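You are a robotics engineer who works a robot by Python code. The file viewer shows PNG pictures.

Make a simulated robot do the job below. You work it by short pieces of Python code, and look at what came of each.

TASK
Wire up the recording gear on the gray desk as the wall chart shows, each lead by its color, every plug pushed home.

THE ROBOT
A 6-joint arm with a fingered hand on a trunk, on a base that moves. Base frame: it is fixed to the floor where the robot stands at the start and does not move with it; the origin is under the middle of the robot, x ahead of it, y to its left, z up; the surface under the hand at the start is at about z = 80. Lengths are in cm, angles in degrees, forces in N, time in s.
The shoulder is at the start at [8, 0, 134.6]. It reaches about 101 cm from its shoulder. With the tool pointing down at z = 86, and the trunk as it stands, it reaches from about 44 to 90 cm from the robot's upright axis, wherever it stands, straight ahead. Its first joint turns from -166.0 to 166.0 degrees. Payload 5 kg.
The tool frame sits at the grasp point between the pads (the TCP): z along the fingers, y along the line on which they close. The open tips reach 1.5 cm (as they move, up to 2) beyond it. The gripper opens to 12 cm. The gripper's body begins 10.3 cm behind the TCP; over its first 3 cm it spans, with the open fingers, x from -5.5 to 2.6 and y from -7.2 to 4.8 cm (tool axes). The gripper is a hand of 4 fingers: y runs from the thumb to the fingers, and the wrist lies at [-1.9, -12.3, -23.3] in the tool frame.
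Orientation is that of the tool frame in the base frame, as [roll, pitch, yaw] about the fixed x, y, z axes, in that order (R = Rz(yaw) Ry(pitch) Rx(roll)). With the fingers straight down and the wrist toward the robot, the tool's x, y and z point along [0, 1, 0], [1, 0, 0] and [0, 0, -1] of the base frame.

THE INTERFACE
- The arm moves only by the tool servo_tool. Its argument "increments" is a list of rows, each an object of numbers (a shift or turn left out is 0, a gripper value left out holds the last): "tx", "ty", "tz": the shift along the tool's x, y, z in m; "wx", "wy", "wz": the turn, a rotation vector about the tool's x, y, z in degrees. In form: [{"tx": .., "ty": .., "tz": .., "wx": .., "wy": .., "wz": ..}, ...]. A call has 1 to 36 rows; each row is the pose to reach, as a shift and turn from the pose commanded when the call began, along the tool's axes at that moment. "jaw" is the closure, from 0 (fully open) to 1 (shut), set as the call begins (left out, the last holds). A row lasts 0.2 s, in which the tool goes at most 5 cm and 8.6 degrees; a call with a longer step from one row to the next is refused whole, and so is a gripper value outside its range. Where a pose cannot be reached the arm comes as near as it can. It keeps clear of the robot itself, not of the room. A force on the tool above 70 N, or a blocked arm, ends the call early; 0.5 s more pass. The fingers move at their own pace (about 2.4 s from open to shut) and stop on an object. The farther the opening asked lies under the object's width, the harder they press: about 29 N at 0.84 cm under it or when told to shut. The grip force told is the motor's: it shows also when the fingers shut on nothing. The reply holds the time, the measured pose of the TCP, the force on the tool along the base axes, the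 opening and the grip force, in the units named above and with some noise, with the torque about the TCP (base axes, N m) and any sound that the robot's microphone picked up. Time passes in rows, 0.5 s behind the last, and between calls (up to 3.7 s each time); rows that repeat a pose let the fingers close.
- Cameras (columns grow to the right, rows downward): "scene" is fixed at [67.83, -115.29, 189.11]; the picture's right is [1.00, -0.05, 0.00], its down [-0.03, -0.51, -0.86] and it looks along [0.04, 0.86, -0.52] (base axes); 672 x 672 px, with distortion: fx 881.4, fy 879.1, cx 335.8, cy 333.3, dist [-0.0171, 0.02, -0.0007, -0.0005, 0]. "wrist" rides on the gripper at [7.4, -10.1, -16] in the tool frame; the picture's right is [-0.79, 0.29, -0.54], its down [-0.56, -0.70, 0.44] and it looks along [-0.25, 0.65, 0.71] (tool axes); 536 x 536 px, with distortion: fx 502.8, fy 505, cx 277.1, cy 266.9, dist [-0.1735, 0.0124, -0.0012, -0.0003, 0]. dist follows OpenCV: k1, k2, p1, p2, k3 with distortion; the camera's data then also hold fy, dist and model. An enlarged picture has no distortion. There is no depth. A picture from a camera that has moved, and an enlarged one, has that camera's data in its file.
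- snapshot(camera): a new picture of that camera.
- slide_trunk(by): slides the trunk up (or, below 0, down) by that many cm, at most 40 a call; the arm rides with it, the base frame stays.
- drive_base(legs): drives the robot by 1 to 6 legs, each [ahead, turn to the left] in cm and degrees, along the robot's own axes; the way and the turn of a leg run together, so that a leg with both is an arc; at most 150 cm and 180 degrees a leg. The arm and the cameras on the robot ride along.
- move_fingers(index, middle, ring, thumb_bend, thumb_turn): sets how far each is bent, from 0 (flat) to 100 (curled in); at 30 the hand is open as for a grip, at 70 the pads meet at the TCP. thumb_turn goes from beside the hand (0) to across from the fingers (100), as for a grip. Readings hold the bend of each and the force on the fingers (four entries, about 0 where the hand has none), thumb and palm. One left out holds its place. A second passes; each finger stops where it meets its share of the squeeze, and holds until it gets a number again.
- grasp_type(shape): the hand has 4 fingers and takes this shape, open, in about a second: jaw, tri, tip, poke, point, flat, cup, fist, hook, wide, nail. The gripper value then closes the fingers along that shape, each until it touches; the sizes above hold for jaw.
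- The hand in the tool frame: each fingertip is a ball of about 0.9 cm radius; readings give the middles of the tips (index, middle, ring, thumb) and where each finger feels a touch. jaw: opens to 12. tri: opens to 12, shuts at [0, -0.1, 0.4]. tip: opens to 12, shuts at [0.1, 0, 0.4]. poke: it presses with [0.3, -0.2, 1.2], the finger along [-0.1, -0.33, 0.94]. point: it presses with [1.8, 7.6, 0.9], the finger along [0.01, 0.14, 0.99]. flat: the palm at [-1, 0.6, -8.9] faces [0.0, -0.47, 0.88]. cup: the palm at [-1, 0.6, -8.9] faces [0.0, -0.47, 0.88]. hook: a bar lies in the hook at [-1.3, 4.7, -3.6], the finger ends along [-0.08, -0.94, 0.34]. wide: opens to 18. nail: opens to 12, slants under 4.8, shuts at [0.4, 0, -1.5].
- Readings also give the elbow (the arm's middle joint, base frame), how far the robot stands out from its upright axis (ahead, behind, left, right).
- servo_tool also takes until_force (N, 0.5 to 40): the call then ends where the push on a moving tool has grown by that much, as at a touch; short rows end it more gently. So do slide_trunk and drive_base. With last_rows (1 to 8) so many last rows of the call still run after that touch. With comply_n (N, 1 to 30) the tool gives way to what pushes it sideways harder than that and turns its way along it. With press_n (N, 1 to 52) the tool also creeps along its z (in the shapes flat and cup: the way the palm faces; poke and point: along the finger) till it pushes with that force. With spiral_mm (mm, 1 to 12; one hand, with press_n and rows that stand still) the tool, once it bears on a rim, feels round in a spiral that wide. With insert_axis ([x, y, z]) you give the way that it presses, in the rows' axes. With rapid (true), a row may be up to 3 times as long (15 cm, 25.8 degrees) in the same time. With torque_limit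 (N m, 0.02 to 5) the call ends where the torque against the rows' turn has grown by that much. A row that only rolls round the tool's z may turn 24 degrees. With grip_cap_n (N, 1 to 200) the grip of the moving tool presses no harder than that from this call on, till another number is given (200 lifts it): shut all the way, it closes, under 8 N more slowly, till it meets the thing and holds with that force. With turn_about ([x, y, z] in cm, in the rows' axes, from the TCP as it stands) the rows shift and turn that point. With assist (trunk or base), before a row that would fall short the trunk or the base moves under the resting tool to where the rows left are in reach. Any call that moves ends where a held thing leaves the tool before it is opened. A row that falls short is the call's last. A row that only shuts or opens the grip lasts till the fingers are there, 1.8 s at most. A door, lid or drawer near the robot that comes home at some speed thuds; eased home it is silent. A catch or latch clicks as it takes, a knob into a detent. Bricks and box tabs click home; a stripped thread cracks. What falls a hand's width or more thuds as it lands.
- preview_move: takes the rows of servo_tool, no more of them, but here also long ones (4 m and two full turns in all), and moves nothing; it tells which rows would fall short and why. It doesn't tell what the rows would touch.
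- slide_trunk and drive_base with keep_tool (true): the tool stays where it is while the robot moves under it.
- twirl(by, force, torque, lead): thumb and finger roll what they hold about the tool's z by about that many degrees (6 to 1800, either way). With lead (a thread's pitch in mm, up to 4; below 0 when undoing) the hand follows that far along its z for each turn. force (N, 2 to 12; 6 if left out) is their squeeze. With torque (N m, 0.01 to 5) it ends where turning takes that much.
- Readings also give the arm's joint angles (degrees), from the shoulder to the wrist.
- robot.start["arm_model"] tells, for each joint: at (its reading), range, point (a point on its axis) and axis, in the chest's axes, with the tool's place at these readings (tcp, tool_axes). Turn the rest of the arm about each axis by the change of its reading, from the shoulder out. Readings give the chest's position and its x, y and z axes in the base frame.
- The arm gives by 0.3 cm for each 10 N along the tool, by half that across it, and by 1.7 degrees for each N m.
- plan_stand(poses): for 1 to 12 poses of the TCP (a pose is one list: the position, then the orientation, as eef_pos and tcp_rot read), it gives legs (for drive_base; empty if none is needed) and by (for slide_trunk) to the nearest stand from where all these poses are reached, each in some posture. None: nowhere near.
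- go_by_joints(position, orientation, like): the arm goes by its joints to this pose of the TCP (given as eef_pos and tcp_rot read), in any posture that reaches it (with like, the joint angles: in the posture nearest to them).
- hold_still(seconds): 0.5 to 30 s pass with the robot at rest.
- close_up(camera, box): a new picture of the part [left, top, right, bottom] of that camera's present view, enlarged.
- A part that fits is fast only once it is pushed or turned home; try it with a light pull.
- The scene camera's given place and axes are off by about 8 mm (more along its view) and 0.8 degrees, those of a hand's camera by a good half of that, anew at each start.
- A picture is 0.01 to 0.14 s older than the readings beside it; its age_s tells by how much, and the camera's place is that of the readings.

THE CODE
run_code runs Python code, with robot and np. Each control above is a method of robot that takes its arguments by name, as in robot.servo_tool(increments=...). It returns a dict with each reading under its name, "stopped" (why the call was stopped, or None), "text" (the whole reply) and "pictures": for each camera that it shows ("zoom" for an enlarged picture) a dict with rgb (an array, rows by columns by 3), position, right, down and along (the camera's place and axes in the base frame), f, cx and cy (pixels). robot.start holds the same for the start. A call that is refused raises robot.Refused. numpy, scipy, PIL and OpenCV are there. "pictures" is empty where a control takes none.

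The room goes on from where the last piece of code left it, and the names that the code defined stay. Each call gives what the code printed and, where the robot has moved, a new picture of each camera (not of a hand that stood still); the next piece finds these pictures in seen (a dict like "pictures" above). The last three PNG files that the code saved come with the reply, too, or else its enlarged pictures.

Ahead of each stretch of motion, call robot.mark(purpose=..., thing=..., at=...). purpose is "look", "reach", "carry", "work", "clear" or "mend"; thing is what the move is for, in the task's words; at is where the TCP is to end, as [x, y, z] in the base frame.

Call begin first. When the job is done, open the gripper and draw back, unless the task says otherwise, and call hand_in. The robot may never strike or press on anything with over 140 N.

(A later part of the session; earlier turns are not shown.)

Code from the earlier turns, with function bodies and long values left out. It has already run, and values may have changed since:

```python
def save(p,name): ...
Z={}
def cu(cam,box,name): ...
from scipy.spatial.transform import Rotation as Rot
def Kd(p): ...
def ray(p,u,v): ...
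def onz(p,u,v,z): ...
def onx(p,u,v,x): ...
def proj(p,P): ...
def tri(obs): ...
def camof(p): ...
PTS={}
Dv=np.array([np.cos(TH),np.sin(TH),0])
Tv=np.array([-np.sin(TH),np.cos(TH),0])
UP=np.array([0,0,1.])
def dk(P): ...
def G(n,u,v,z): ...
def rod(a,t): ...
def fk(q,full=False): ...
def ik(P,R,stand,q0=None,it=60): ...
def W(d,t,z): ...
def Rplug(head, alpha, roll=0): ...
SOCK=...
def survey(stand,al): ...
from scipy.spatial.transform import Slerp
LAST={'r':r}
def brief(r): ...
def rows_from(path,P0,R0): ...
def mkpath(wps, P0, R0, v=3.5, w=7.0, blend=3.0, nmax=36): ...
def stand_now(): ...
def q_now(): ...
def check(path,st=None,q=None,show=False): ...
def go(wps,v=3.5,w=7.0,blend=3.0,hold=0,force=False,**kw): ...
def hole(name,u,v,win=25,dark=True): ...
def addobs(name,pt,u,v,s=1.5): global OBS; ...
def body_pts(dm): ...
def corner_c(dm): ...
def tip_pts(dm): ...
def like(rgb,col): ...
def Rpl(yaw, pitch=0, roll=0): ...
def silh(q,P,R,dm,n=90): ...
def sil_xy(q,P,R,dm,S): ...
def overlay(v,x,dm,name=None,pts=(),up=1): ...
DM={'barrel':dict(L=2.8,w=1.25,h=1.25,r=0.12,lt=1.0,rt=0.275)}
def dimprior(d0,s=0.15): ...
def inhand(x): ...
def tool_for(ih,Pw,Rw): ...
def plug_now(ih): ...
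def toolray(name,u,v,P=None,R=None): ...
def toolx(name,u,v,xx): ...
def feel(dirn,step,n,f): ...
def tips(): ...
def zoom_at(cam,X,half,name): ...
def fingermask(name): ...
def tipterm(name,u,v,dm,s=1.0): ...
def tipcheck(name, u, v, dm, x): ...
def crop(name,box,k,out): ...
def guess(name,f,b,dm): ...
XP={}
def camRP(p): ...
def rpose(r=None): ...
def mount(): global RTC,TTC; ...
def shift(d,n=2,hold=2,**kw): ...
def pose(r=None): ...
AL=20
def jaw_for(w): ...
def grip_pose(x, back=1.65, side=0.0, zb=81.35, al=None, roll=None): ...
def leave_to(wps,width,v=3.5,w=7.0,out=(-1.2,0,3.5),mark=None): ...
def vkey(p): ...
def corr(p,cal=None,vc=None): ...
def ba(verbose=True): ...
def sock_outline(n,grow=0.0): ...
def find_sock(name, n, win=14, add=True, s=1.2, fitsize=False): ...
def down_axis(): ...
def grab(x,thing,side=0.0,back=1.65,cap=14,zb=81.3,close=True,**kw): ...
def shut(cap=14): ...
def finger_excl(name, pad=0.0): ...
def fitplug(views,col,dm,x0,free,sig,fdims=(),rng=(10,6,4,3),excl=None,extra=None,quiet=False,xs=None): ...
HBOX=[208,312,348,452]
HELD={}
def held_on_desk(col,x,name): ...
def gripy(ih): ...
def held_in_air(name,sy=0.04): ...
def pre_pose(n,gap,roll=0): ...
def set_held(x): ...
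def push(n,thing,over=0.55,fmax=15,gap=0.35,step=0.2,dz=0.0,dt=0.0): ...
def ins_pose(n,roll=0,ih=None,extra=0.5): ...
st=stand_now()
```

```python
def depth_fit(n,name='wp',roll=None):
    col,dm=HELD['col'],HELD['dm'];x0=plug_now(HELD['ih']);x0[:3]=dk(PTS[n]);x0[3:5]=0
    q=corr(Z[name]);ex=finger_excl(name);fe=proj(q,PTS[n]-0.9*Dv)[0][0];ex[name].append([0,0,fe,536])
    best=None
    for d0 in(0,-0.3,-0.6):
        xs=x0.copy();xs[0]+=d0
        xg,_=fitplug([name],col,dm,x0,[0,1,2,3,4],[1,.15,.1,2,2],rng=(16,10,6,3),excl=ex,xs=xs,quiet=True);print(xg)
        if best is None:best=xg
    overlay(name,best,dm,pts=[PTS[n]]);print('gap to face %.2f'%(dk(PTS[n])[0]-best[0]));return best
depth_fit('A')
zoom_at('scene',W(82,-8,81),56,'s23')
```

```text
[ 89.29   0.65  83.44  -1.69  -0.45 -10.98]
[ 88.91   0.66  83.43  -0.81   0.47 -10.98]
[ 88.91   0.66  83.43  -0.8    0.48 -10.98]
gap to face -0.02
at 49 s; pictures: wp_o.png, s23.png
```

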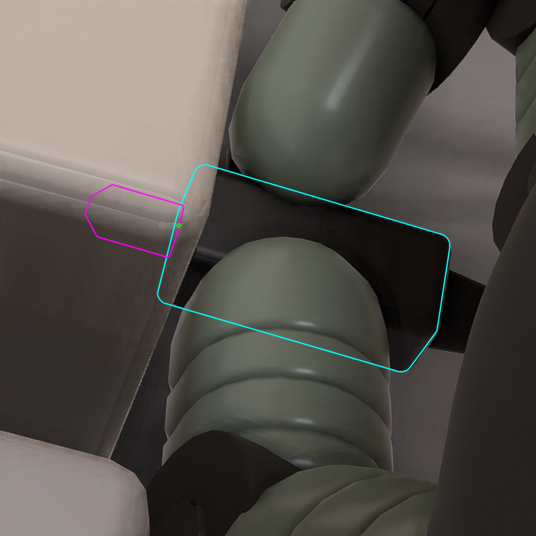

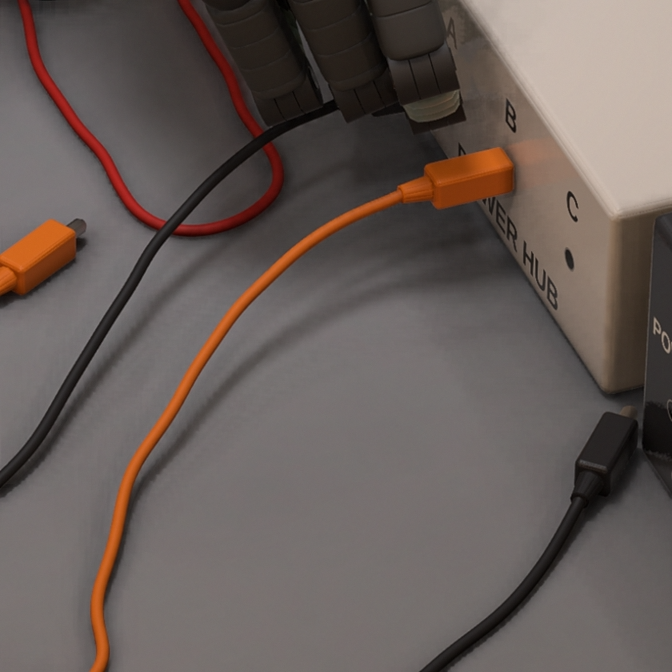

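```python
r=shift(0.4*Dv-0.08*UP,3,1,until_force=9);tips();cu('wrist',HBOX,'wp');depth_fit('A')
```

```text
t 50.5 stop: None | DTz [88.52  0.26 82.66] rot [169.4, -21.3, 13.0] | F(DTz) [-12.46  -2.51   3.5 ] w 0.5 gf 13.7 q [-35.1, 55.3, 0.0, 29.4, -50.8, -89.6, 124.2]
   > touch: [[0.07, 0.52, -0.89], -, -, [-0.04, -0.75, -1.06]]
   > joints allow a turn about the tool's z of: [0.0, -210.0]
   > heard: snap
tips [[88.33, -0.54, 84.32], [88.32, 1.95, 84.11]] [0.47, 1.06, -1.4] [0.23, -1.4, -1.72] [16.0, 0.0, 0.0, 0.0, 13.6, 0.1]
touch [[88.2, -0.09, 83.62], None, None, [88.21, 1.19, 83.52]]
[ 89.15   0.55  83.46  -0.51   0.56 -11.04]
[ 89.15   0.55  83.46  -0.48   0.55 -11.04]
[ 89.15   0.55  83.46  -0.56   0.56 -11.04]
gap to face 0.12
at 50 s; pictures: scene, wrist, wp.png, wp_o.png
```

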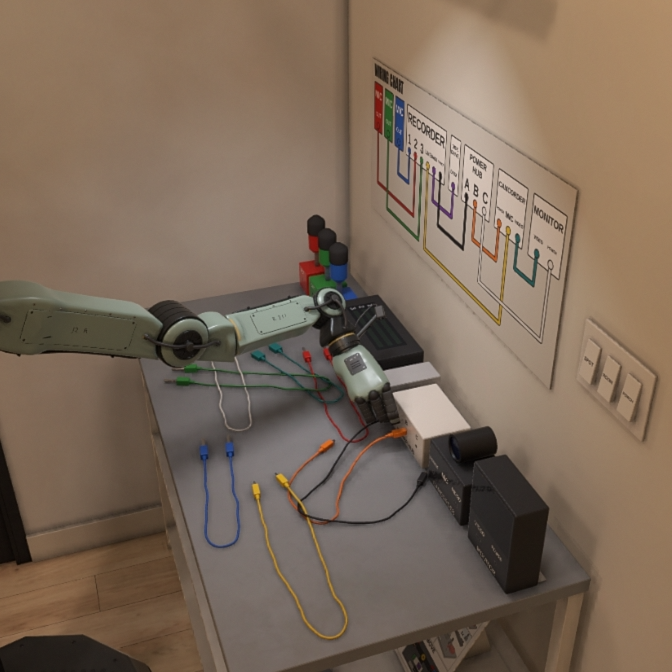

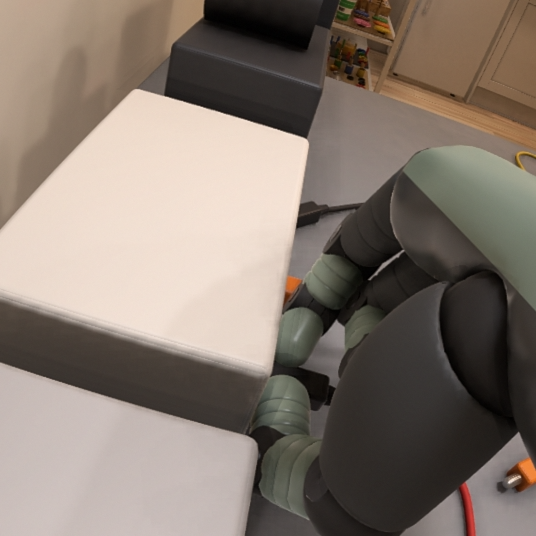

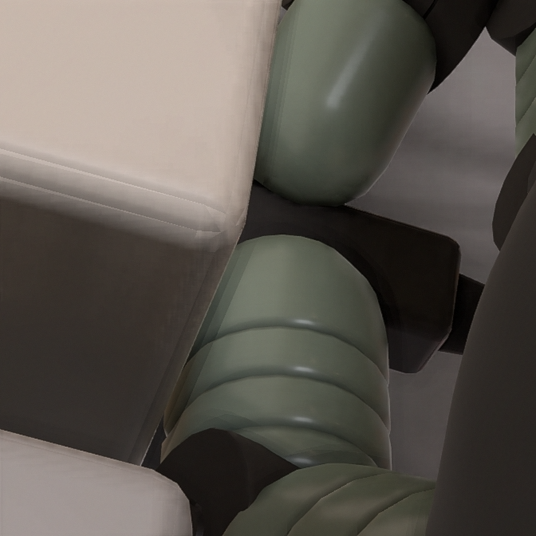

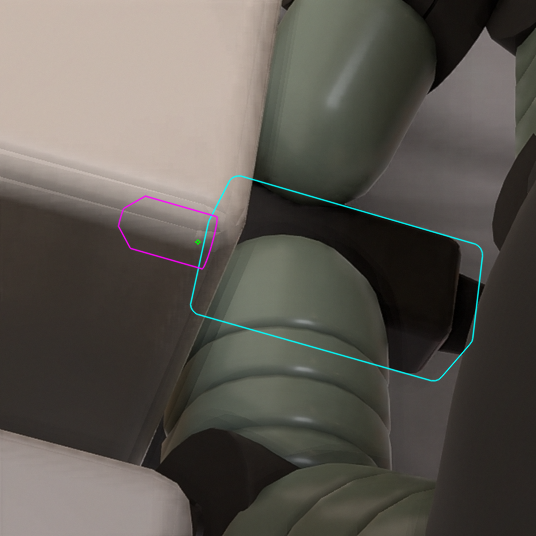

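```python
def tug(thing,back=0.85):
    robot.mark(purpose='work',thing='light pull on '+thing,at=[float(a) for a in pose()[0]-0.2*Dv])
    f=np.array(LAST['r']['ft_force']);lat=f-(f@Dv)*Dv
    r=shift(-back*Dv+0.02*lat,3,2);return r
tug('the black plug',0.85);tips()
cu('wrist',HBOX,'wp');cu('scene',[230,410,470,650],'s24')
zoom_at('scene',W(85,-15,81),40,'s25')
```

```text
t 51.5 stop: None | DTz [88.19  0.34 82.66] rot [169.6, -21.4, 13.2] | F(DTz) [ 6.2  -1.25  1.8 ] w 0.41 gf 14.1 q [-35.2, 52.8, 0.0, 34.7, -50.8, -91.2, 122.0]
   > mean force: [5.47, 0.42, 1.3]
   > touch: [[0.1, 0.42, -0.85], -, -, [0.05, -0.77, -1.02]]
   > joints allow a turn about the tool's z of: [10.0, -210.0]
tips [[87.96, -0.49, 84.24], [88.15, 1.99, 83.9]] [0.47, 1.06, -1.4] [0.38, -1.45, -1.53] [13.0, 0.0, 0.1, 0.0, 12.5, 0.0]
touch [[87.89, 0.04, 83.49], None, None, [87.93, 1.24, 83.43]]
at 52 s; pictures: scene, wrist, wp.png, s24.png, s25.png
```

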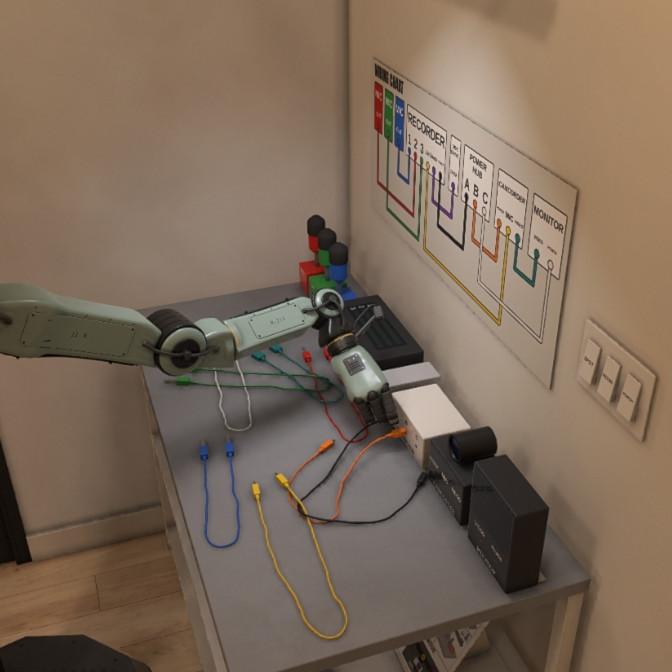

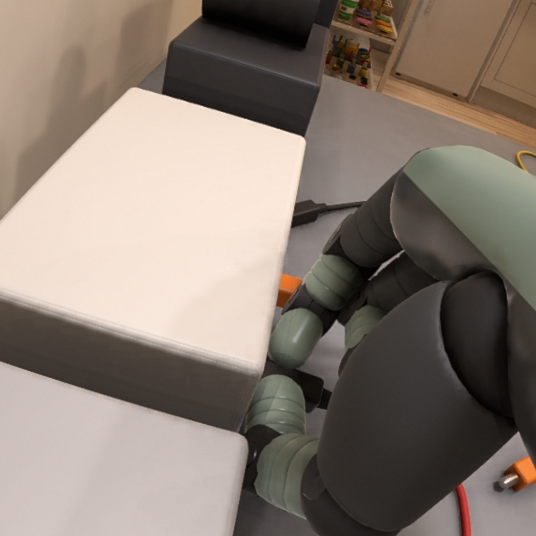

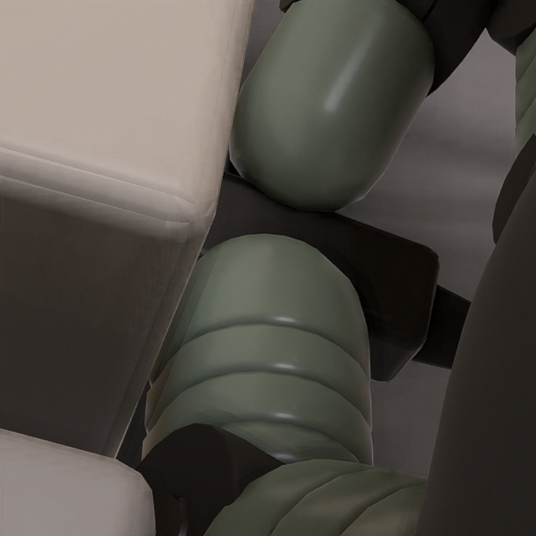

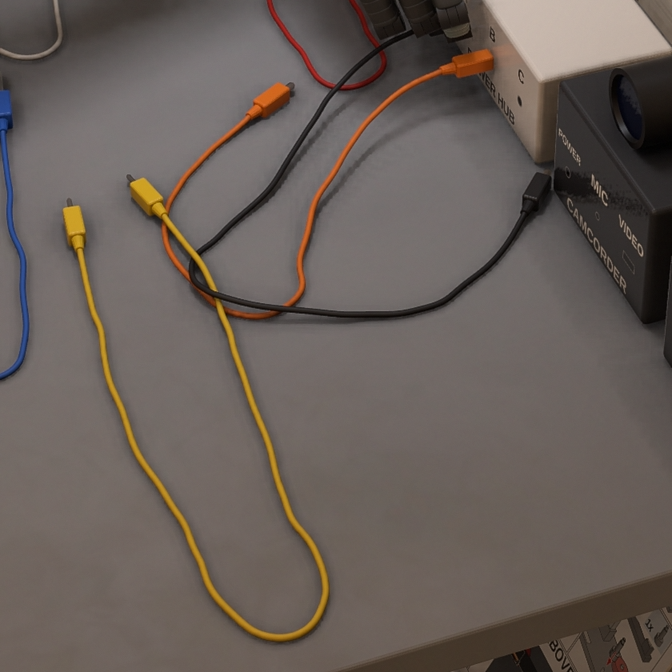

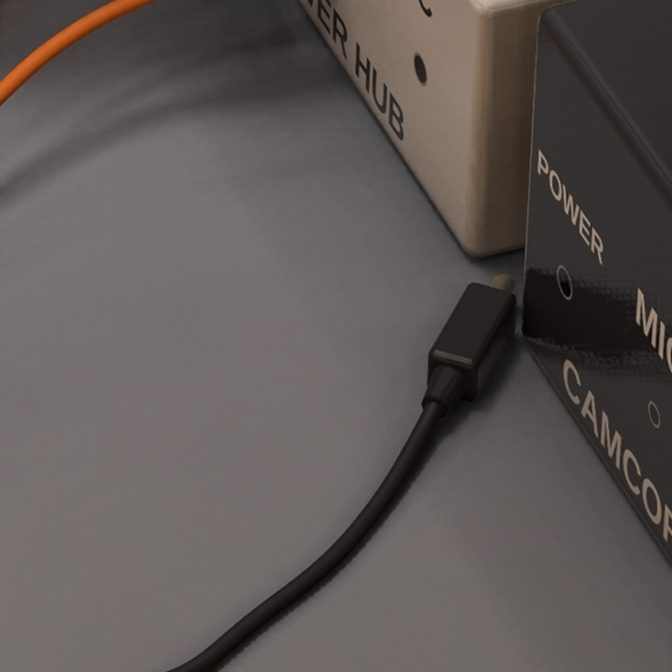

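```python
for key,name,col in(('t1','s5','teal'),('t2','s5','teal')):
    XP[key],_=fitplug([name],col,DM['hdmi'],XP[key],[0,1,3],[.5,.5,4],rng=(6,4,3))
x=XP['t1'];Rp=Rpl(x[3]);print('t2 in t1 frame',Rp.T@(W(*XP['t2'][:3])-W(*x[:3])))
print('cords',[ (Rp.T@(G('s5',u,v,80.3)-W(*x[:3]))).round(1).tolist() for u,v in[(0,330),(35,437),(100,437),(200,442),(320,445)]])
UPC=np.array([0.2,3.35,0.42]) # index ball with the pinch 5 cm open
Rh=Rplug(x[3],AL,7);ib=W(*x[:3])+Rp@[-1.5,-2.5,0];ib[2]=83.6
Ph=ib-Rh@UPC
robot.mark(purpose='clear',thing='black lead plug',at=[float(a) for a in pose()[0]+W(-1.5,0,4)])
brief(robot.servo_tool(increments=[dict(tx=0)],jaw=jaw_for(2.0)))
P0,R0=pose()
go([(P0+W(-1.5,0,4.5),R0)],v=2.5)
robot.mark(purpose='reach',thing='teal lead plug',at=[float(a) for a in Ph])
P0,R0=pose();Rm=Slerp([0,1],Rot.from_matrix([R0,Rh]))([0.3]).as_matrix()[0]
r=go([(W(79,10,91),Rm),(Ph+[0,0,5],Rh),(Ph,Rh)],v=4,w=8,jaw=jaw_for(5.0));tips()
zoom_at('wrist',W(*x[:3])+Rp@[-1.5,-2,0],130,'w35')
```

```text
fit [ 69.48  37.5   80.57 114.67   0.     0.  ] {} n [81] med 0.23 sd [0.03, 0.02, 1.11]
fit [ 74.17  39.38  80.57 111.14   0.     0.  ] {} n [80] med 0.21 sd [0.03, 0.03, 1.09]
t2 in t1 frame [-0.24 -5.04  0.  ]
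cords [[2.9, 3.4, -0.3], [-3.8, 7.1, -0.3], [-5.5, 5.3, -0.3], [-8.4, 2.9, -0.3], [-11.6, -0.2, -0.3]]
t 53.5 stop: None | DTz [88.1   0.38 82.72] rot [169.6, -21.4, 13.2] | F(DTz) [-0.03 -0.1  -0.9 ] w 2.17 gf 0.0 q [-35.2, 52.9, 0.0, 34.7, -50.8, -91.2, 122.0]
   > mean force: [0.83, -0.23, 0.31]
   > joints allow a turn about the tool's z of: [0.0, -210.0]
t 54.7 stop: None | DTz [86.45  0.31 87.13] rot [169.6, -21.4, 13.2] | F(DTz) [-0.92  0.07  0.3 ] w 2.11 gf 0.1 q [-35.6, 47.8, 0.0, 52.0, -51.6, -99.3, 112.6]
   > joints allow a turn about the tool's z of: [30.0, -230.0]
t 59.0 stop: None | DTz [69.57 35.61 84.2 ] rot [-172.5, -19.8, 129.0] | F(DTz) [-0.32 -1.05 -0.3 ] w 4.95 gf 0.0 q [-45.1, 31.8, 0.0, 84.0, 14.0, -83.6, 13.8]
   > joints allow a turn about the tool's z of: [100.0, -80.0]
tips [[72.82, 36.74, 85.08], [66.68, 33.78, 86.13]] [0.25, 3.4, -1.28] [0.2, -3.49, -1.51] [0.0, 0.0, 0.1, 0.0, 0.0, 0.1]
at 59 s; pictures: scene, wrist, w35.png
```

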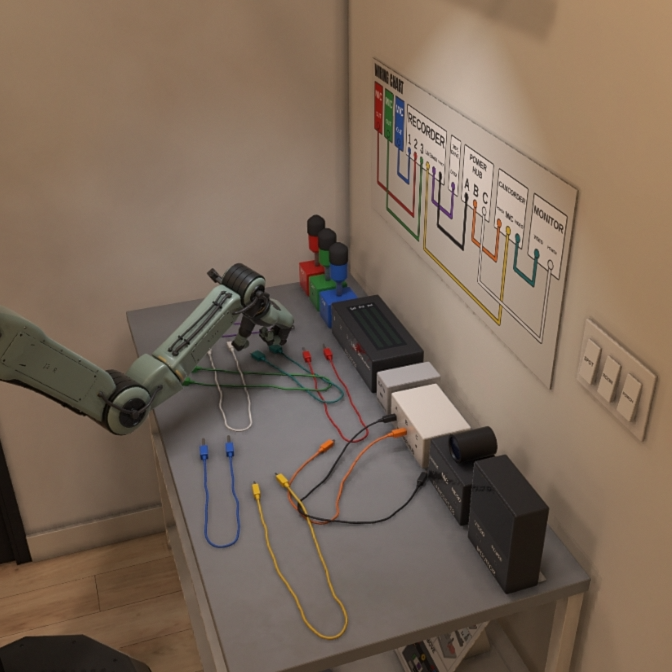

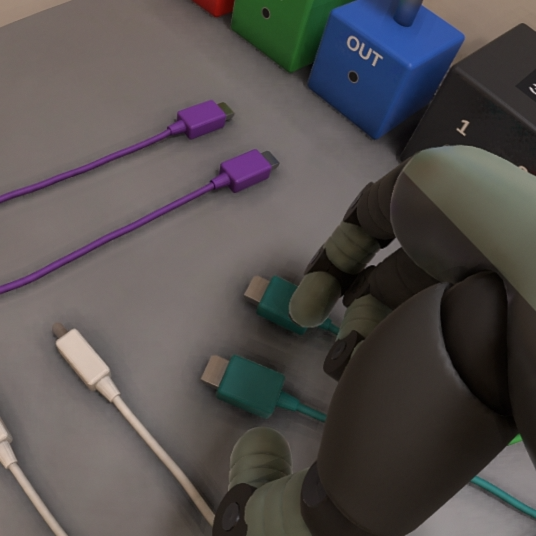

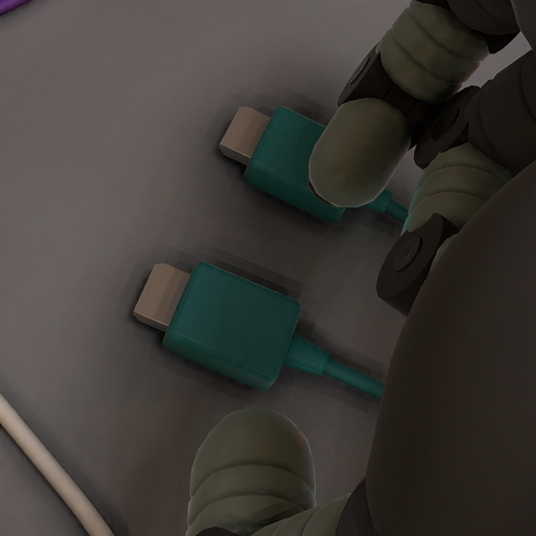

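```python
zoom_at('wrist',W(*x[:3])+Rp@[-1.0,0,0],60,'w36')
x,dm=fitplug(['w36'],'teal',DM['hdmi'],XP['t1'],[0,1,3],[.5,.5,4],fdims=('L','w','h'),rng=(16,10,6,3),extra=dimprior(DM['hdmi'],0.05));XP['t1']=x
overlay('w36',x,dm)
cu('wrist',[230,0,400,170],'w37');find_sock('w37','MB',20);
h=hole('w37',*proj(corr(Z['w37']),W(89.3,55.2,83.46))[0],30);print(h)
cu('wrist',[160,80,300,220],'w38')
for k in('p1','p2'):
    xx,dd=fitplug(['w38'],'purple',DM['usb'],XP[k],[0,1,3],[.5,.5,4],fdims=('L','w','h'),rng=(16,10,6,3),extra=dimprior(DM['usb'],0.2))
overlay('w38',xx,dd)
```

```text
fit [ 69.44  37.67  80.57 114.36   0.     0.  ] {'L': 2.749, 'w': 2.041, 'h': 1.167} n [77] med 0.16 sd [0.01, 0.01, 0.24, 0.01, 0.02, 0.05]
w37 MB score 0.91 shift 3.3 7.1 [375.3 254.9]
(116.06560636182903, 53.96023856858847, 503)
fit [81.44 50.98 80.52 -8.36  0.    0.  ] {'L': 2.742, 'w': 1.738, 'h': 1.163} n [78] med 0.13 sd [0.01, 0.01, 0.5, 0.02, 0.02, 0.03]
fit [80.67 46.03 80.52 -8.56  0.    0.  ] {'L': 2.728, 'w': 1.733, 'h': 1.172} n [77] med 0.09 sd [0.01, 0.01, 0.44, 0.02, 0.02, 0.03]
at 59 s; pictures: w37.png, w38.png, w38_o.png
```

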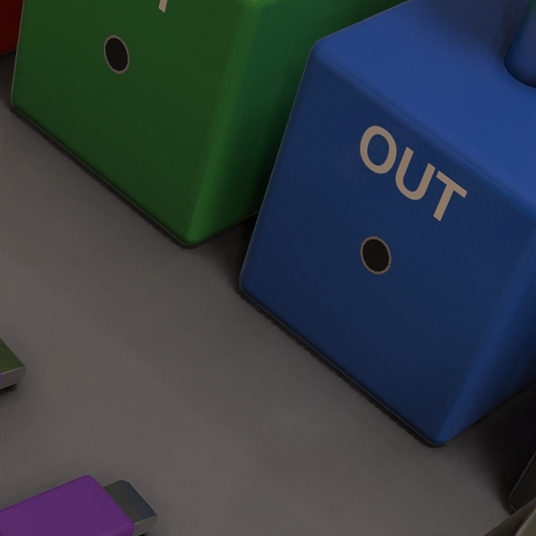

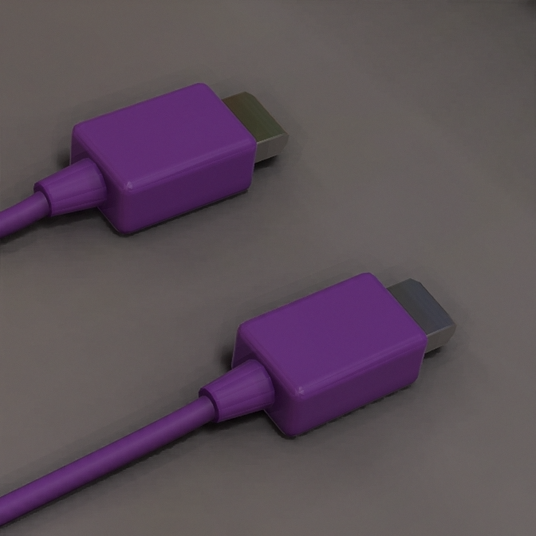

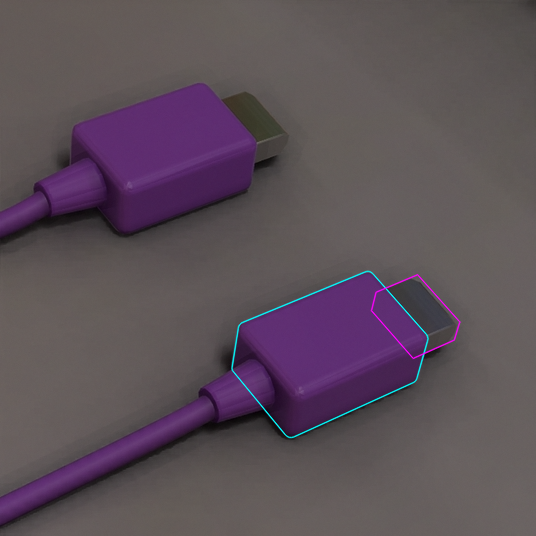

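```python
addobs('w37','MG',116.1,54.0,1.5);ba()
DM['hdmi'].update(L=2.74,w=2.03,h=1.15,lt=0.95);DM['usb'].update(L=2.74,w=1.735,h=1.15,lt=0.9)
x,_=fitplug(['w36'],'teal',DM['hdmi'],XP['t1'],[0,1,3],[.5,.5,4],rng=(10,6,3));Rp=Rpl(x[3]);F=W(*x[:3])
def idx_pose(F,head,ax,right,zb,ib,roll=0,al=None):
    R=Rplug(head,AL if al is None else al,roll);c=F+Rpl(head)@[ax,-right,0];c[2]=zb;return c-R@np.array(ib),R
Ph,Rh=idx_pose(F,x[3],-1.8,2.12,82.9,[0.35,2.36,-1.45])
robot.mark(purpose='reach',thing='teal lead plug',at=[float(a) for a in Ph-[0,0,1.7]])
go([(Ph,Rh)],v=1.5,w=4,jaw=jaw_for(2.9));tips()
ib=LAST['r']['fingertips'][0]
a=idx_pose(F,x[3],-1.8,2.12,81.65,ib);b=idx_pose(F,x[3],-1.8,0.92,81.62,ib);c=idx_pose(F,x[3],-1.7,1.15,81.3,ib)
P0,R0=pose();path=mkpath([a],P0,R0,v=0.7)+mkpath([b],*a,v=0.5)+mkpath([c],*b,v=0.3)
brief(robot.servo_tool(increments=rows_from(path,P0,R0),until_force=5))
r=brief(robot.servo_tool(increments=[dict(tx=0)]*2,press_n=3,insert_axis=down_axis()));tips();print(r['wrist_torque'])
zoom_at('wrist',F+Rp@[-1.3,0,0],110,'w39')
```

```text
cal {'scene': array([-0.19, -0.6 , -0.21, -0.04, -0.13, -0.22]), 'wrist': array([-0.07,  0.08, -0.17,  0.1 , -0.56, -0.08])} rms 0.26 viewcorr rms [0.01 0.02 0.01 0.02 0.01 0.01]
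fit [ 69.5   37.67  80.57 114.44   0.     0.  ] {} n [77] med 0.55 sd [0.01, 0.01, 0.29]
t 60.2 stop: None | DTz [69.97 36.18 81.52] rot [-179.8, -20.0, 131.1] | F(DTz) [-0.27 -0.55 -0.3 ] w 3.02 gf 0.1 q [-45.7, 27.1, 0.0, 84.8, 13.6, -73.0, 11.9]
   > joints allow a turn about the tool's z of: [110.0, -90.0]
tips [[71.96, 36.75, 83.06], [67.7, 34.64, 83.2]] [0.39, 2.19, -1.58] [0.28, -2.56, -1.75] [0.0, 0.1, 0.1, 0.0, 0.1, 0.0]
t 63.0 stop: None | DTz [69.32 35.86 79.75] rot [179.5, -20.0, 131.4] | F(DTz) [-1.04  0.    0.6 ] w 2.91 gf 0.1 q [-46.0, 25.2, 0.0, 84.7, 13.6, -70.4, 11.5]
   > touch: [[-0.24, 4.72, -2.27], -, -, -]
   > joints allow a turn about the tool's z of: [110.0, -90.0]
t 63.8 stop: None | DTz [69.44 36.03 79.6 ] rot [179.5, -20.0, 131.4] | F(DTz) [-0.48  0.14  1.1 ] w 2.91 gf 0.0 q [-46.0, 25.1, 0.0, 84.3, 13.6, -69.9, 11.4]
   > mean force: [0.03, 0.14, -0.15]
   > touch: [[-0.19, 4.86, -2.27], -, -, -]
   > joints allow a turn about the tool's z of: [110.0, -80.0]
tips [[71.65, 36.79, 80.96], [67.32, 34.68, 81.13]] [0.31, 2.45, -1.42] [0.26, -2.36, -1.67] [0.4, 0.0, 0.0, 0.0, 0.0, 0.0]
touch [[74.16, 37.09, 81.6], None, None, None]
[0.01, 0.03, 0.05]
at 64 s; pictures: scene, wrist, w39.png
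```

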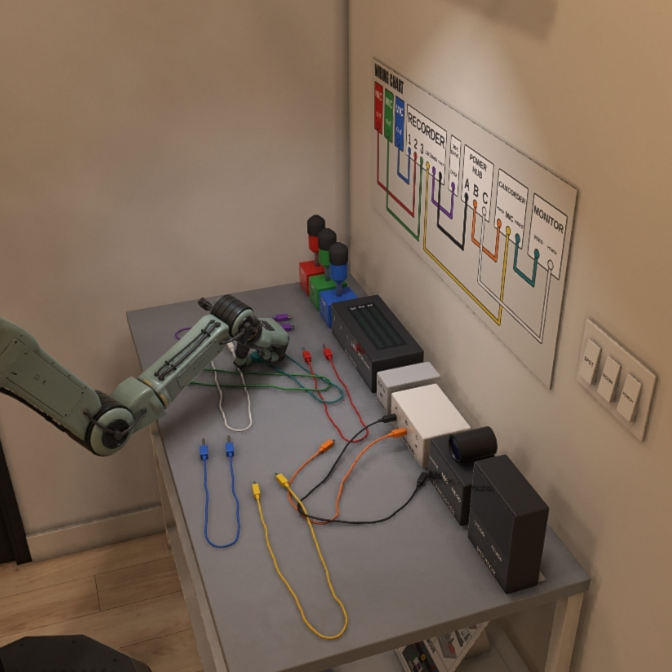

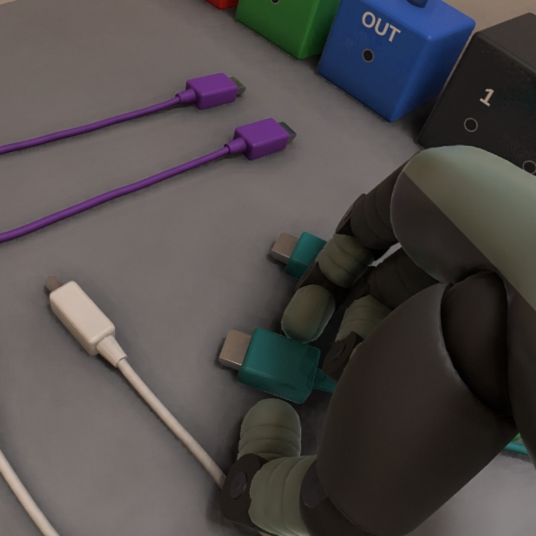

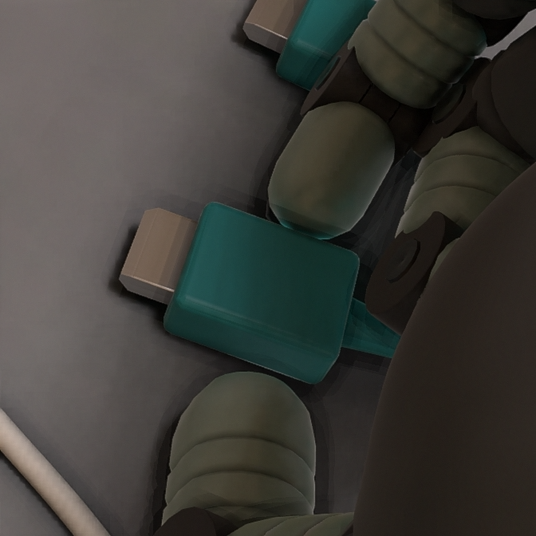

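```python
shut(15)
xg=held_on_desk('teal',x+[-0.8,-0.4,0,0,0,0],'w40')
zoom_at('scene',W(72,32,81),56,'s26')
```

```text
t 66.1 stop: None | DTz [69.32 35.91 79.5 ] rot [179.4, -20.0, 131.4] | F(DTz) [-0.16  0.15  2.8 ] w 1.57 gf 15.1 q [-46.0, 25.1, 0.0, 84.2, 13.6, -69.7, 11.3]
   > mean force: [-0.46, -0.07, 3.72]
   > touch: [[0.1, 0.95, -1.09], -, -, [0.22, -1.17, -1.44]]
   > joints allow a turn about the tool's z of: [110.0, -90.0]
tips [[70.75, 36.51, 81.01], [67.74, 34.84, 81.11]] [0.47, 1.6, -1.45] [0.25, -1.83, -1.67] [13.4, 0.0, 0.1, 0.1, 13.9, 0.1]
touch [[70.25, 36.04, 80.54], None, None, [68.32, 35.16, 80.89]]
fit [ 68.42  37.23  80.55 119.4   -0.03   0.15] {'L': 2.714, 'w': 2.037, 'h': 1.152} n [52] med 0.24 sd [0.01, 0.01, 0.02, 0.49, 0.62, 1.73, 0.01, 0.01, 0.02]
in hand [ 1.83 -0.23 -0.47] touch [[0.1, 0.95, -1.09], None, None, [0.22, -1.17, -1.44]]
at 66 s; pictures: scene, wrist, w40.png, w40_o.png, s26.png
```

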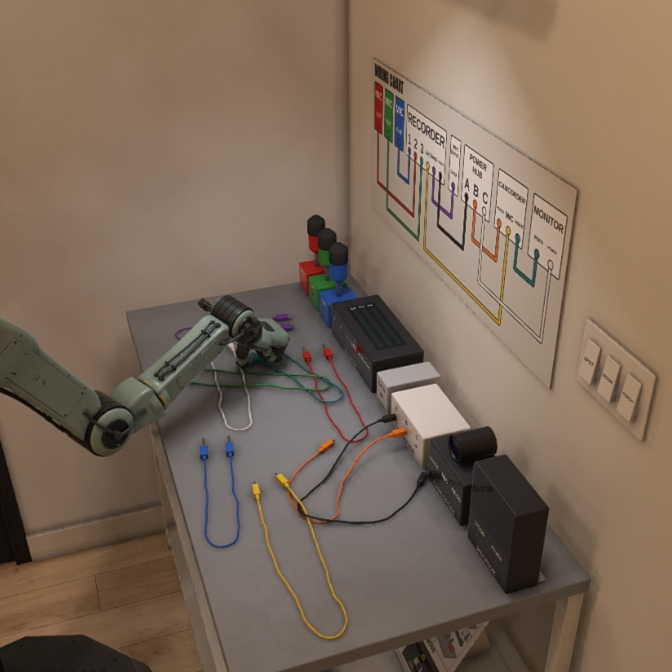

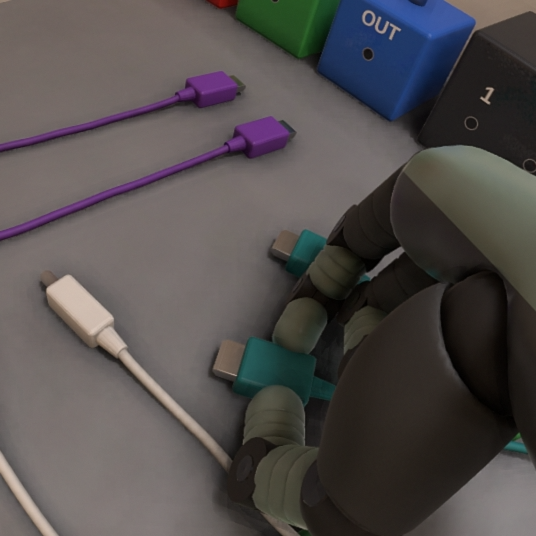

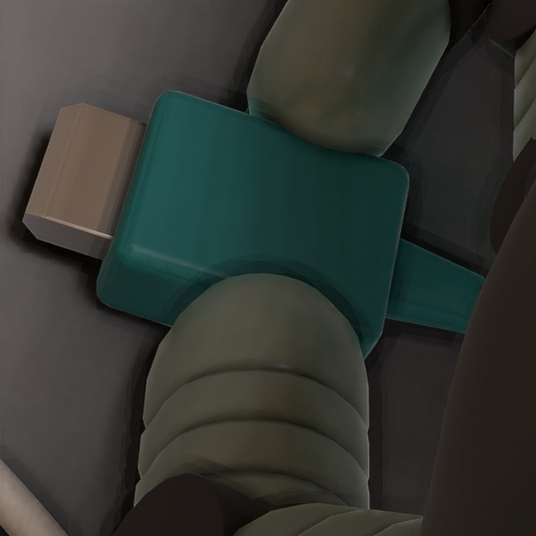

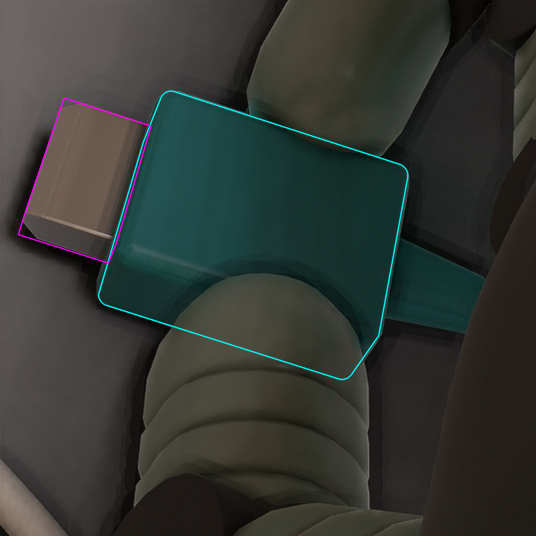

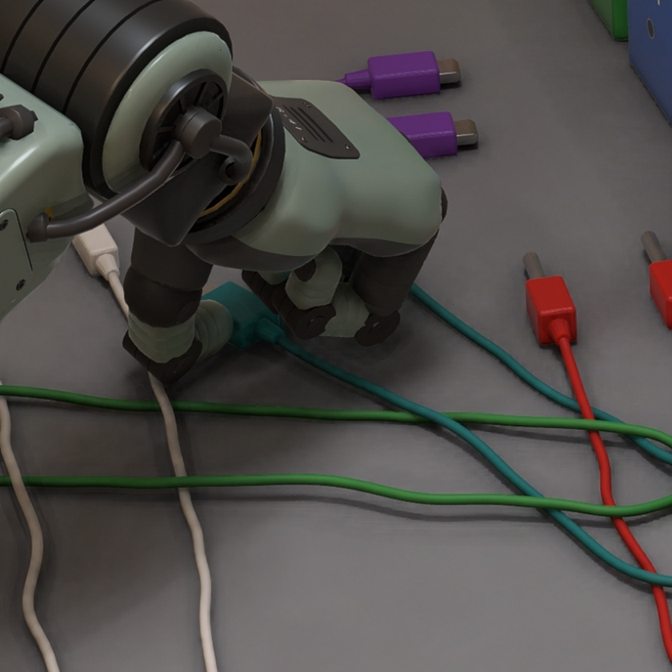

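```python
def clen(name,pts):
    X=np.array([G(name,u,v,80.3) for u,v in pts]);return np.linalg.norm(np.diff(X,axis=0),axis=1).sum().round(1)
print('teal',clen('s5',[(183,358),(320,445),(420,535),(500,600),(560,613),(630,590),(648,560),(620,520),(575,495),(490,450),(420,420),(370,380),(285,315)]))
print('white',clen('s6',[(360,208),(390,320),(400,380),(428,460),(421,515),(447,590),(462,640),(530,665),(595,640),(607,610),(596,540),(592,480),(568,390),(540,310),(497,192)]))
print('green',clen('a',[(150,289),(300,301),(480,307),(515,315),(528,333),(510,349),(400,346),(330,338),(200,338),(130,327)]))
print('red',clen('a',[(465,270),(485,340),(510,400),(515,425),(550,480),(585,499),(625,485),(632,465),(612,430),(585,390),(570,340),(545,305),(527,262)]))
print('purple',clen('a',[(360,142),(220,158),(110,170),(78,188),(100,203),(220,192),(366,172)]))
print('blue',clen('b',[(74,115),(78,200),(78,340),(95,365),(130,370),(165,350),(172,280),(156,190),(150,108)]))
print('yellow',clen('b',[(228,232),(250,310),(290,445),(350,545),(375,605),(410,640),(450,646),(485,605),(470,545),(410,440),(340,325),(303,212)]))
def hp(d,t,z,yaw,pitch=0,roll=0):return tool_for(HELD['ih'],W(d,t,z),Rpl(yaw,pitch,roll))
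P0,R0=pose()
wps=[(P0+[0,0,3],R0),hp(67,39,98,110,35),hp(67,38,114,100,60),hp(69,34,130,90,70),hp(66,0,133,50,70),hp(62,-25,128,20,65)]
print(check([(P0,R0)]+wps,show=True))
```

```text
teal 48.9
white 62.7
green 62.4
red 63.1
purple 49.6
blue 50.9
yellow 72.2
[69.28 35.91 79.48] [-46.  25.  84.  14. -70.  11.] 0.0 elbow [33.  6. 93.] wrist [ 62.  22. 101.]
[69.28 35.91 82.48] [-46.  26.  88.  13. -74.  12.] 0.0 elbow [33.  6. 93.] wrist [ 62.  22. 104.]
[67.33 38.4  96.22] [-40.  25.  99.  36. -73.  35.] 0.01 elbow [33.  4. 93.] wrist [ 61.  16. 108.]
[ 67.08  38.16 112.1 ] [-40.  25. 112.  41. -66.  60.] 0.01 elbow [34.  4. 93.] wrist [ 58.  14. 115.]
[ 69.11  34.47 128.16] [-38.  36. 121.  31. -72.  82.] 0.0 elbow [40.  5. 98.] wrist [ 56.  12. 127.]
[ 66.38   0.29 131.16] [ -8.  33. 147.  19. -96.  95.] 3.2 elbow [40. -8. 96.] wrist [ 44.  -9. 130.]
[ 62.32 -24.99 126.12] [ 19.  26. 147.  16. -94.  90.] 3.84 elbow [ 32. -17.  93.] wrist [ 38. -22. 127.]
(np.float64(3.8446061375194445), np.float64(30.202155774813477), array([ 19.24,  25.92, 147.  ,  16.43, -94.19,  89.69]))
at 66 s; pictures: none, as the robot has not moved
```

```python
t=hp(68,39,106,105,50)
robot.mark(purpose='carry',thing='teal lead, drawn up out of the other leads',at=[float(a) for a in t[0]])
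r=go([(P0+[0,0,3],R0),t],v=2.2,w=6,hold=1)
cu('scene',[160,230,390,460],'s27')
```

```text
t 69.2 stop: None | DTz [ 68.29  38.94 103.9 ] rot [-170.0, -69.2, 108.8] | F(DTz) [-0.05  0.54 -0.5 ] w 1.53 gf 15.5 q [-39.1, 25.5, 0.0, 102.8, 42.1, -68.6, 46.6]
   > touch: [[0.19, 0.85, -1.15], -, -, [0.22, -1.17, -1.45]]
   > joints allow a turn about the tool's z of: [70.0, -130.0]
at 69 s; pictures: scene, wrist, s27.png
```

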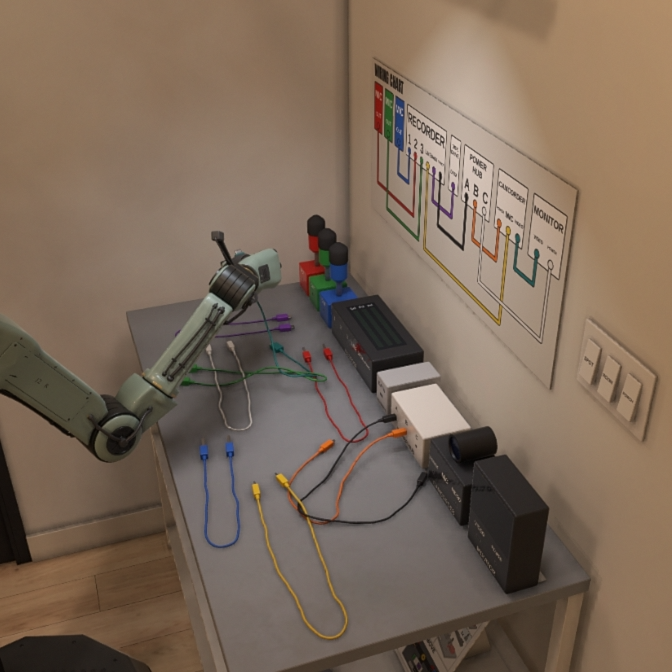

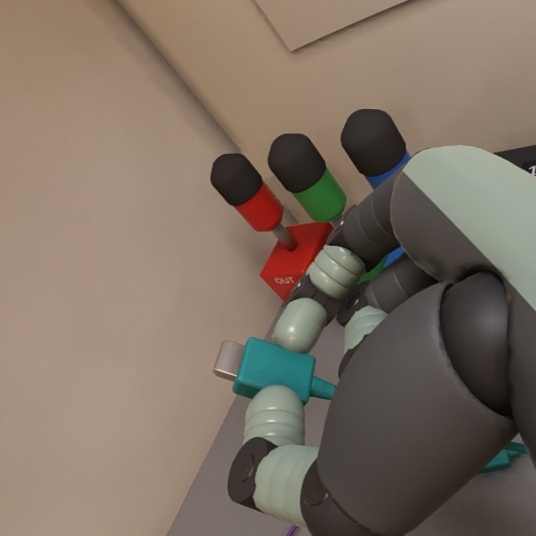

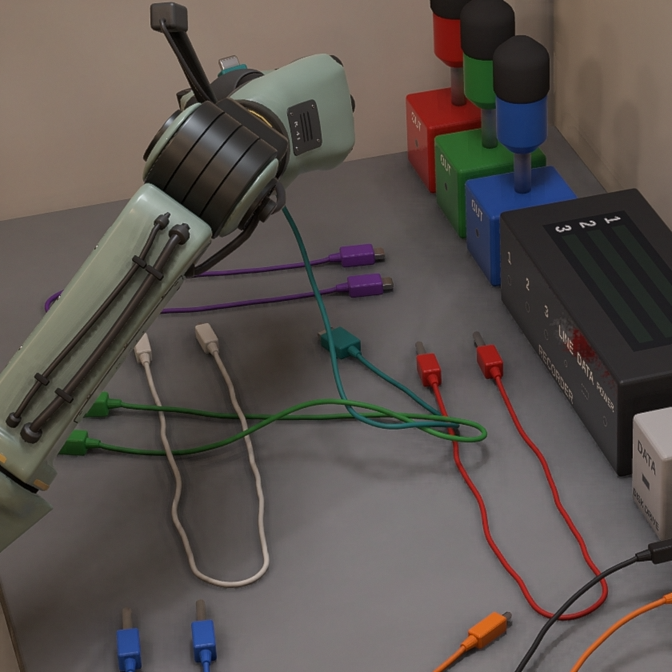

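```python
t=hp(73,29,123,85,65)
robot.mark(purpose='carry',thing='teal lead, drawn up out of the other leads',at=[float(a) for a in t[0]])
r=go([t],v=1.8,w=6,hold=1)
cu('scene',[200,260,390,450],'s28')
```

```text
t 72.7 stop: None | DTz [ 73.21  29.18 121.06] rot [-137.5, -83.5, 56.4] | F(DTz) [ 0.25  0.13 -0.3 ] w 1.52 gf 14.8 q [-32.6, 30.2, 0.0, 118.6, 31.6, -69.3, 74.8]
   > touch: [[0.16, 0.96, -1.13], -, -, [0.25, -1.2, -1.38]]
   > joints allow a turn about the tool's z of: [70.0, -200.0]
at 73 s; pictures: scene, wrist, s28.png
```

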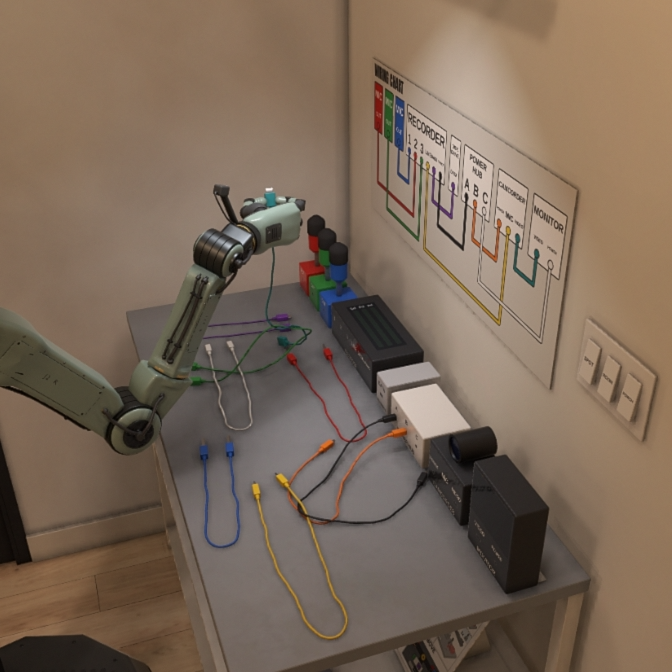

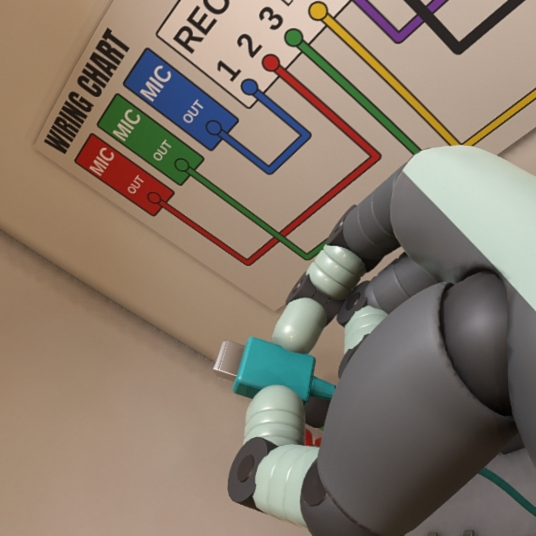

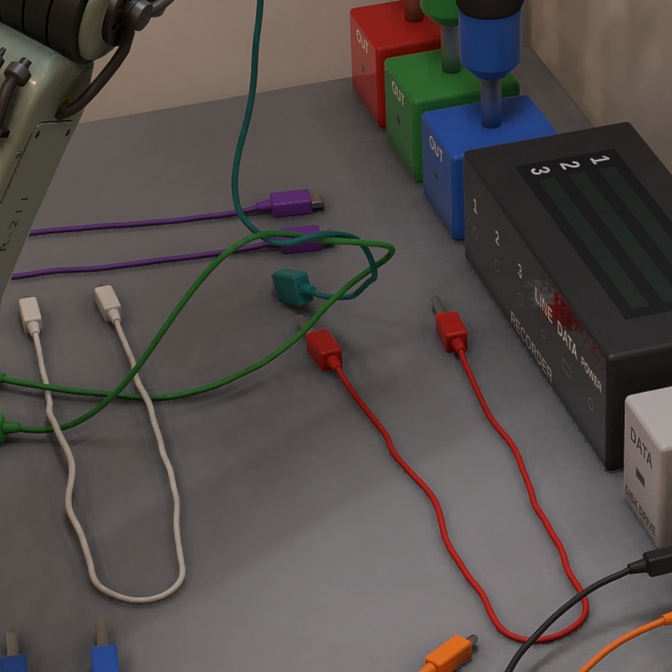

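```python
t=hp(77,27,135,80,68)
robot.mark(purpose='carry',thing='teal lead, drawn up out of the other leads',at=[float(a) for a in t[0]])
r=go([t],v=1.8,w=6,hold=2)
cu('scene',[190,230,380,420],'s29')
```

```text
t 75.6 stop: None | DTz [ 77.25  27.34 133.08] rot [-115.5, -84.8, 29.7] | F(DTz) [ 0.33 -0.62  0.  ] w 1.52 gf 15.1 q [-31.3, 45.4, 0.0, 115.0, 26.7, -77.0, 83.7]
   > mean force: [-0.25, -0.12, -0.58]
   > touch: [[0.17, 0.88, -1.07], -, -, [0.15, -1.22, -1.35]]
   > joints allow a turn about the tool's z of: [70.0, -220.0]
at 76 s; pictures: scene, wrist, s29.png
```

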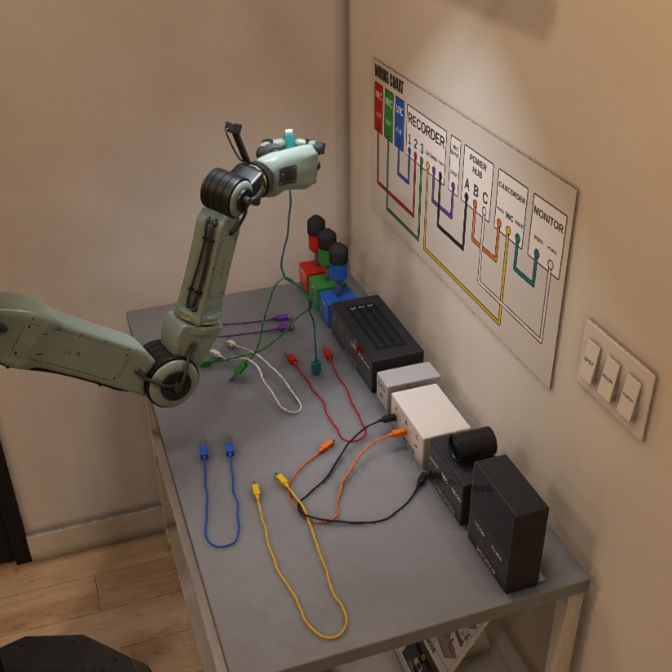

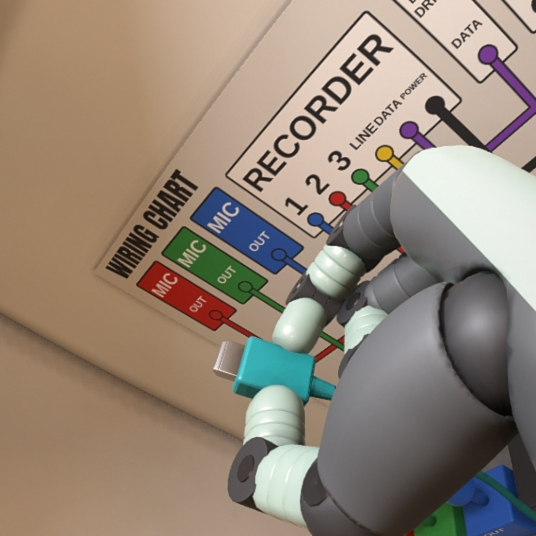

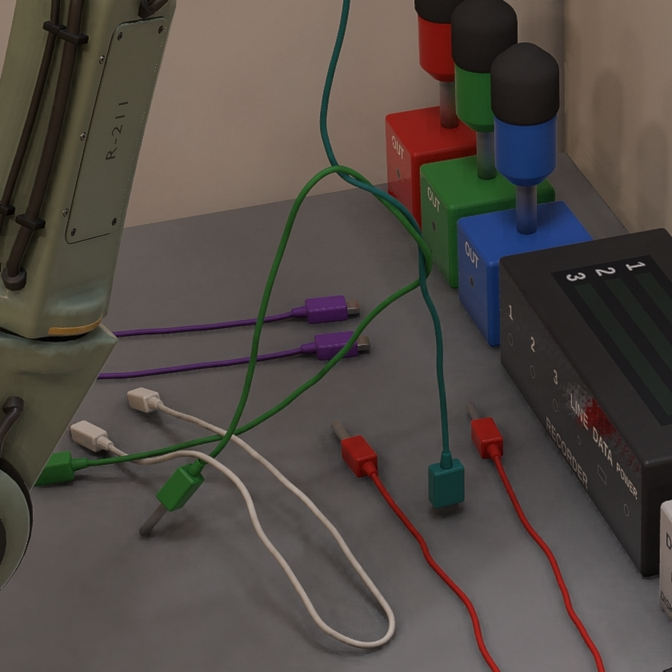

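```python
cu('scene',[260,260,340,340],'s30')
P0,R0=pose()
print(check([(P0,R0),hp(79,25,142,75,68),hp(80,24,150,70,68),hp(80,24,158,70,68)],show=True))
```

```text
[ 77.14  27.37 133.08] [-31.  45. 115.  27. -77.  84.] 0.0 elbow [ 45.   4. 102.] wrist [ 60.   7. 133.]
[ 79.21  25.36 140.14] [-31.  55. 112.  22. -82.  87.] 0.01 elbow [ 49.   4. 108.] wrist [ 60.   7. 140.]
[ 80.24  24.34 148.14] [-32.  65. 108.  16. -87.  90.] 0.01 elbow [ 52.   5. 115.] wrist [ 60.   8. 148.]
[ 80.24  24.34 156.14] [-32.  76. 100.  16. -91.  91.] 0.01 elbow [ 54.   6. 122.] wrist [ 60.   8. 156.]
(np.float64(0.009080320456838875), np.float64(10.987887725953314), array([-31.68,  76.32,  99.78,  15.7 , -90.53,  91.27]))
at 76 s; pictures: s30.png
```

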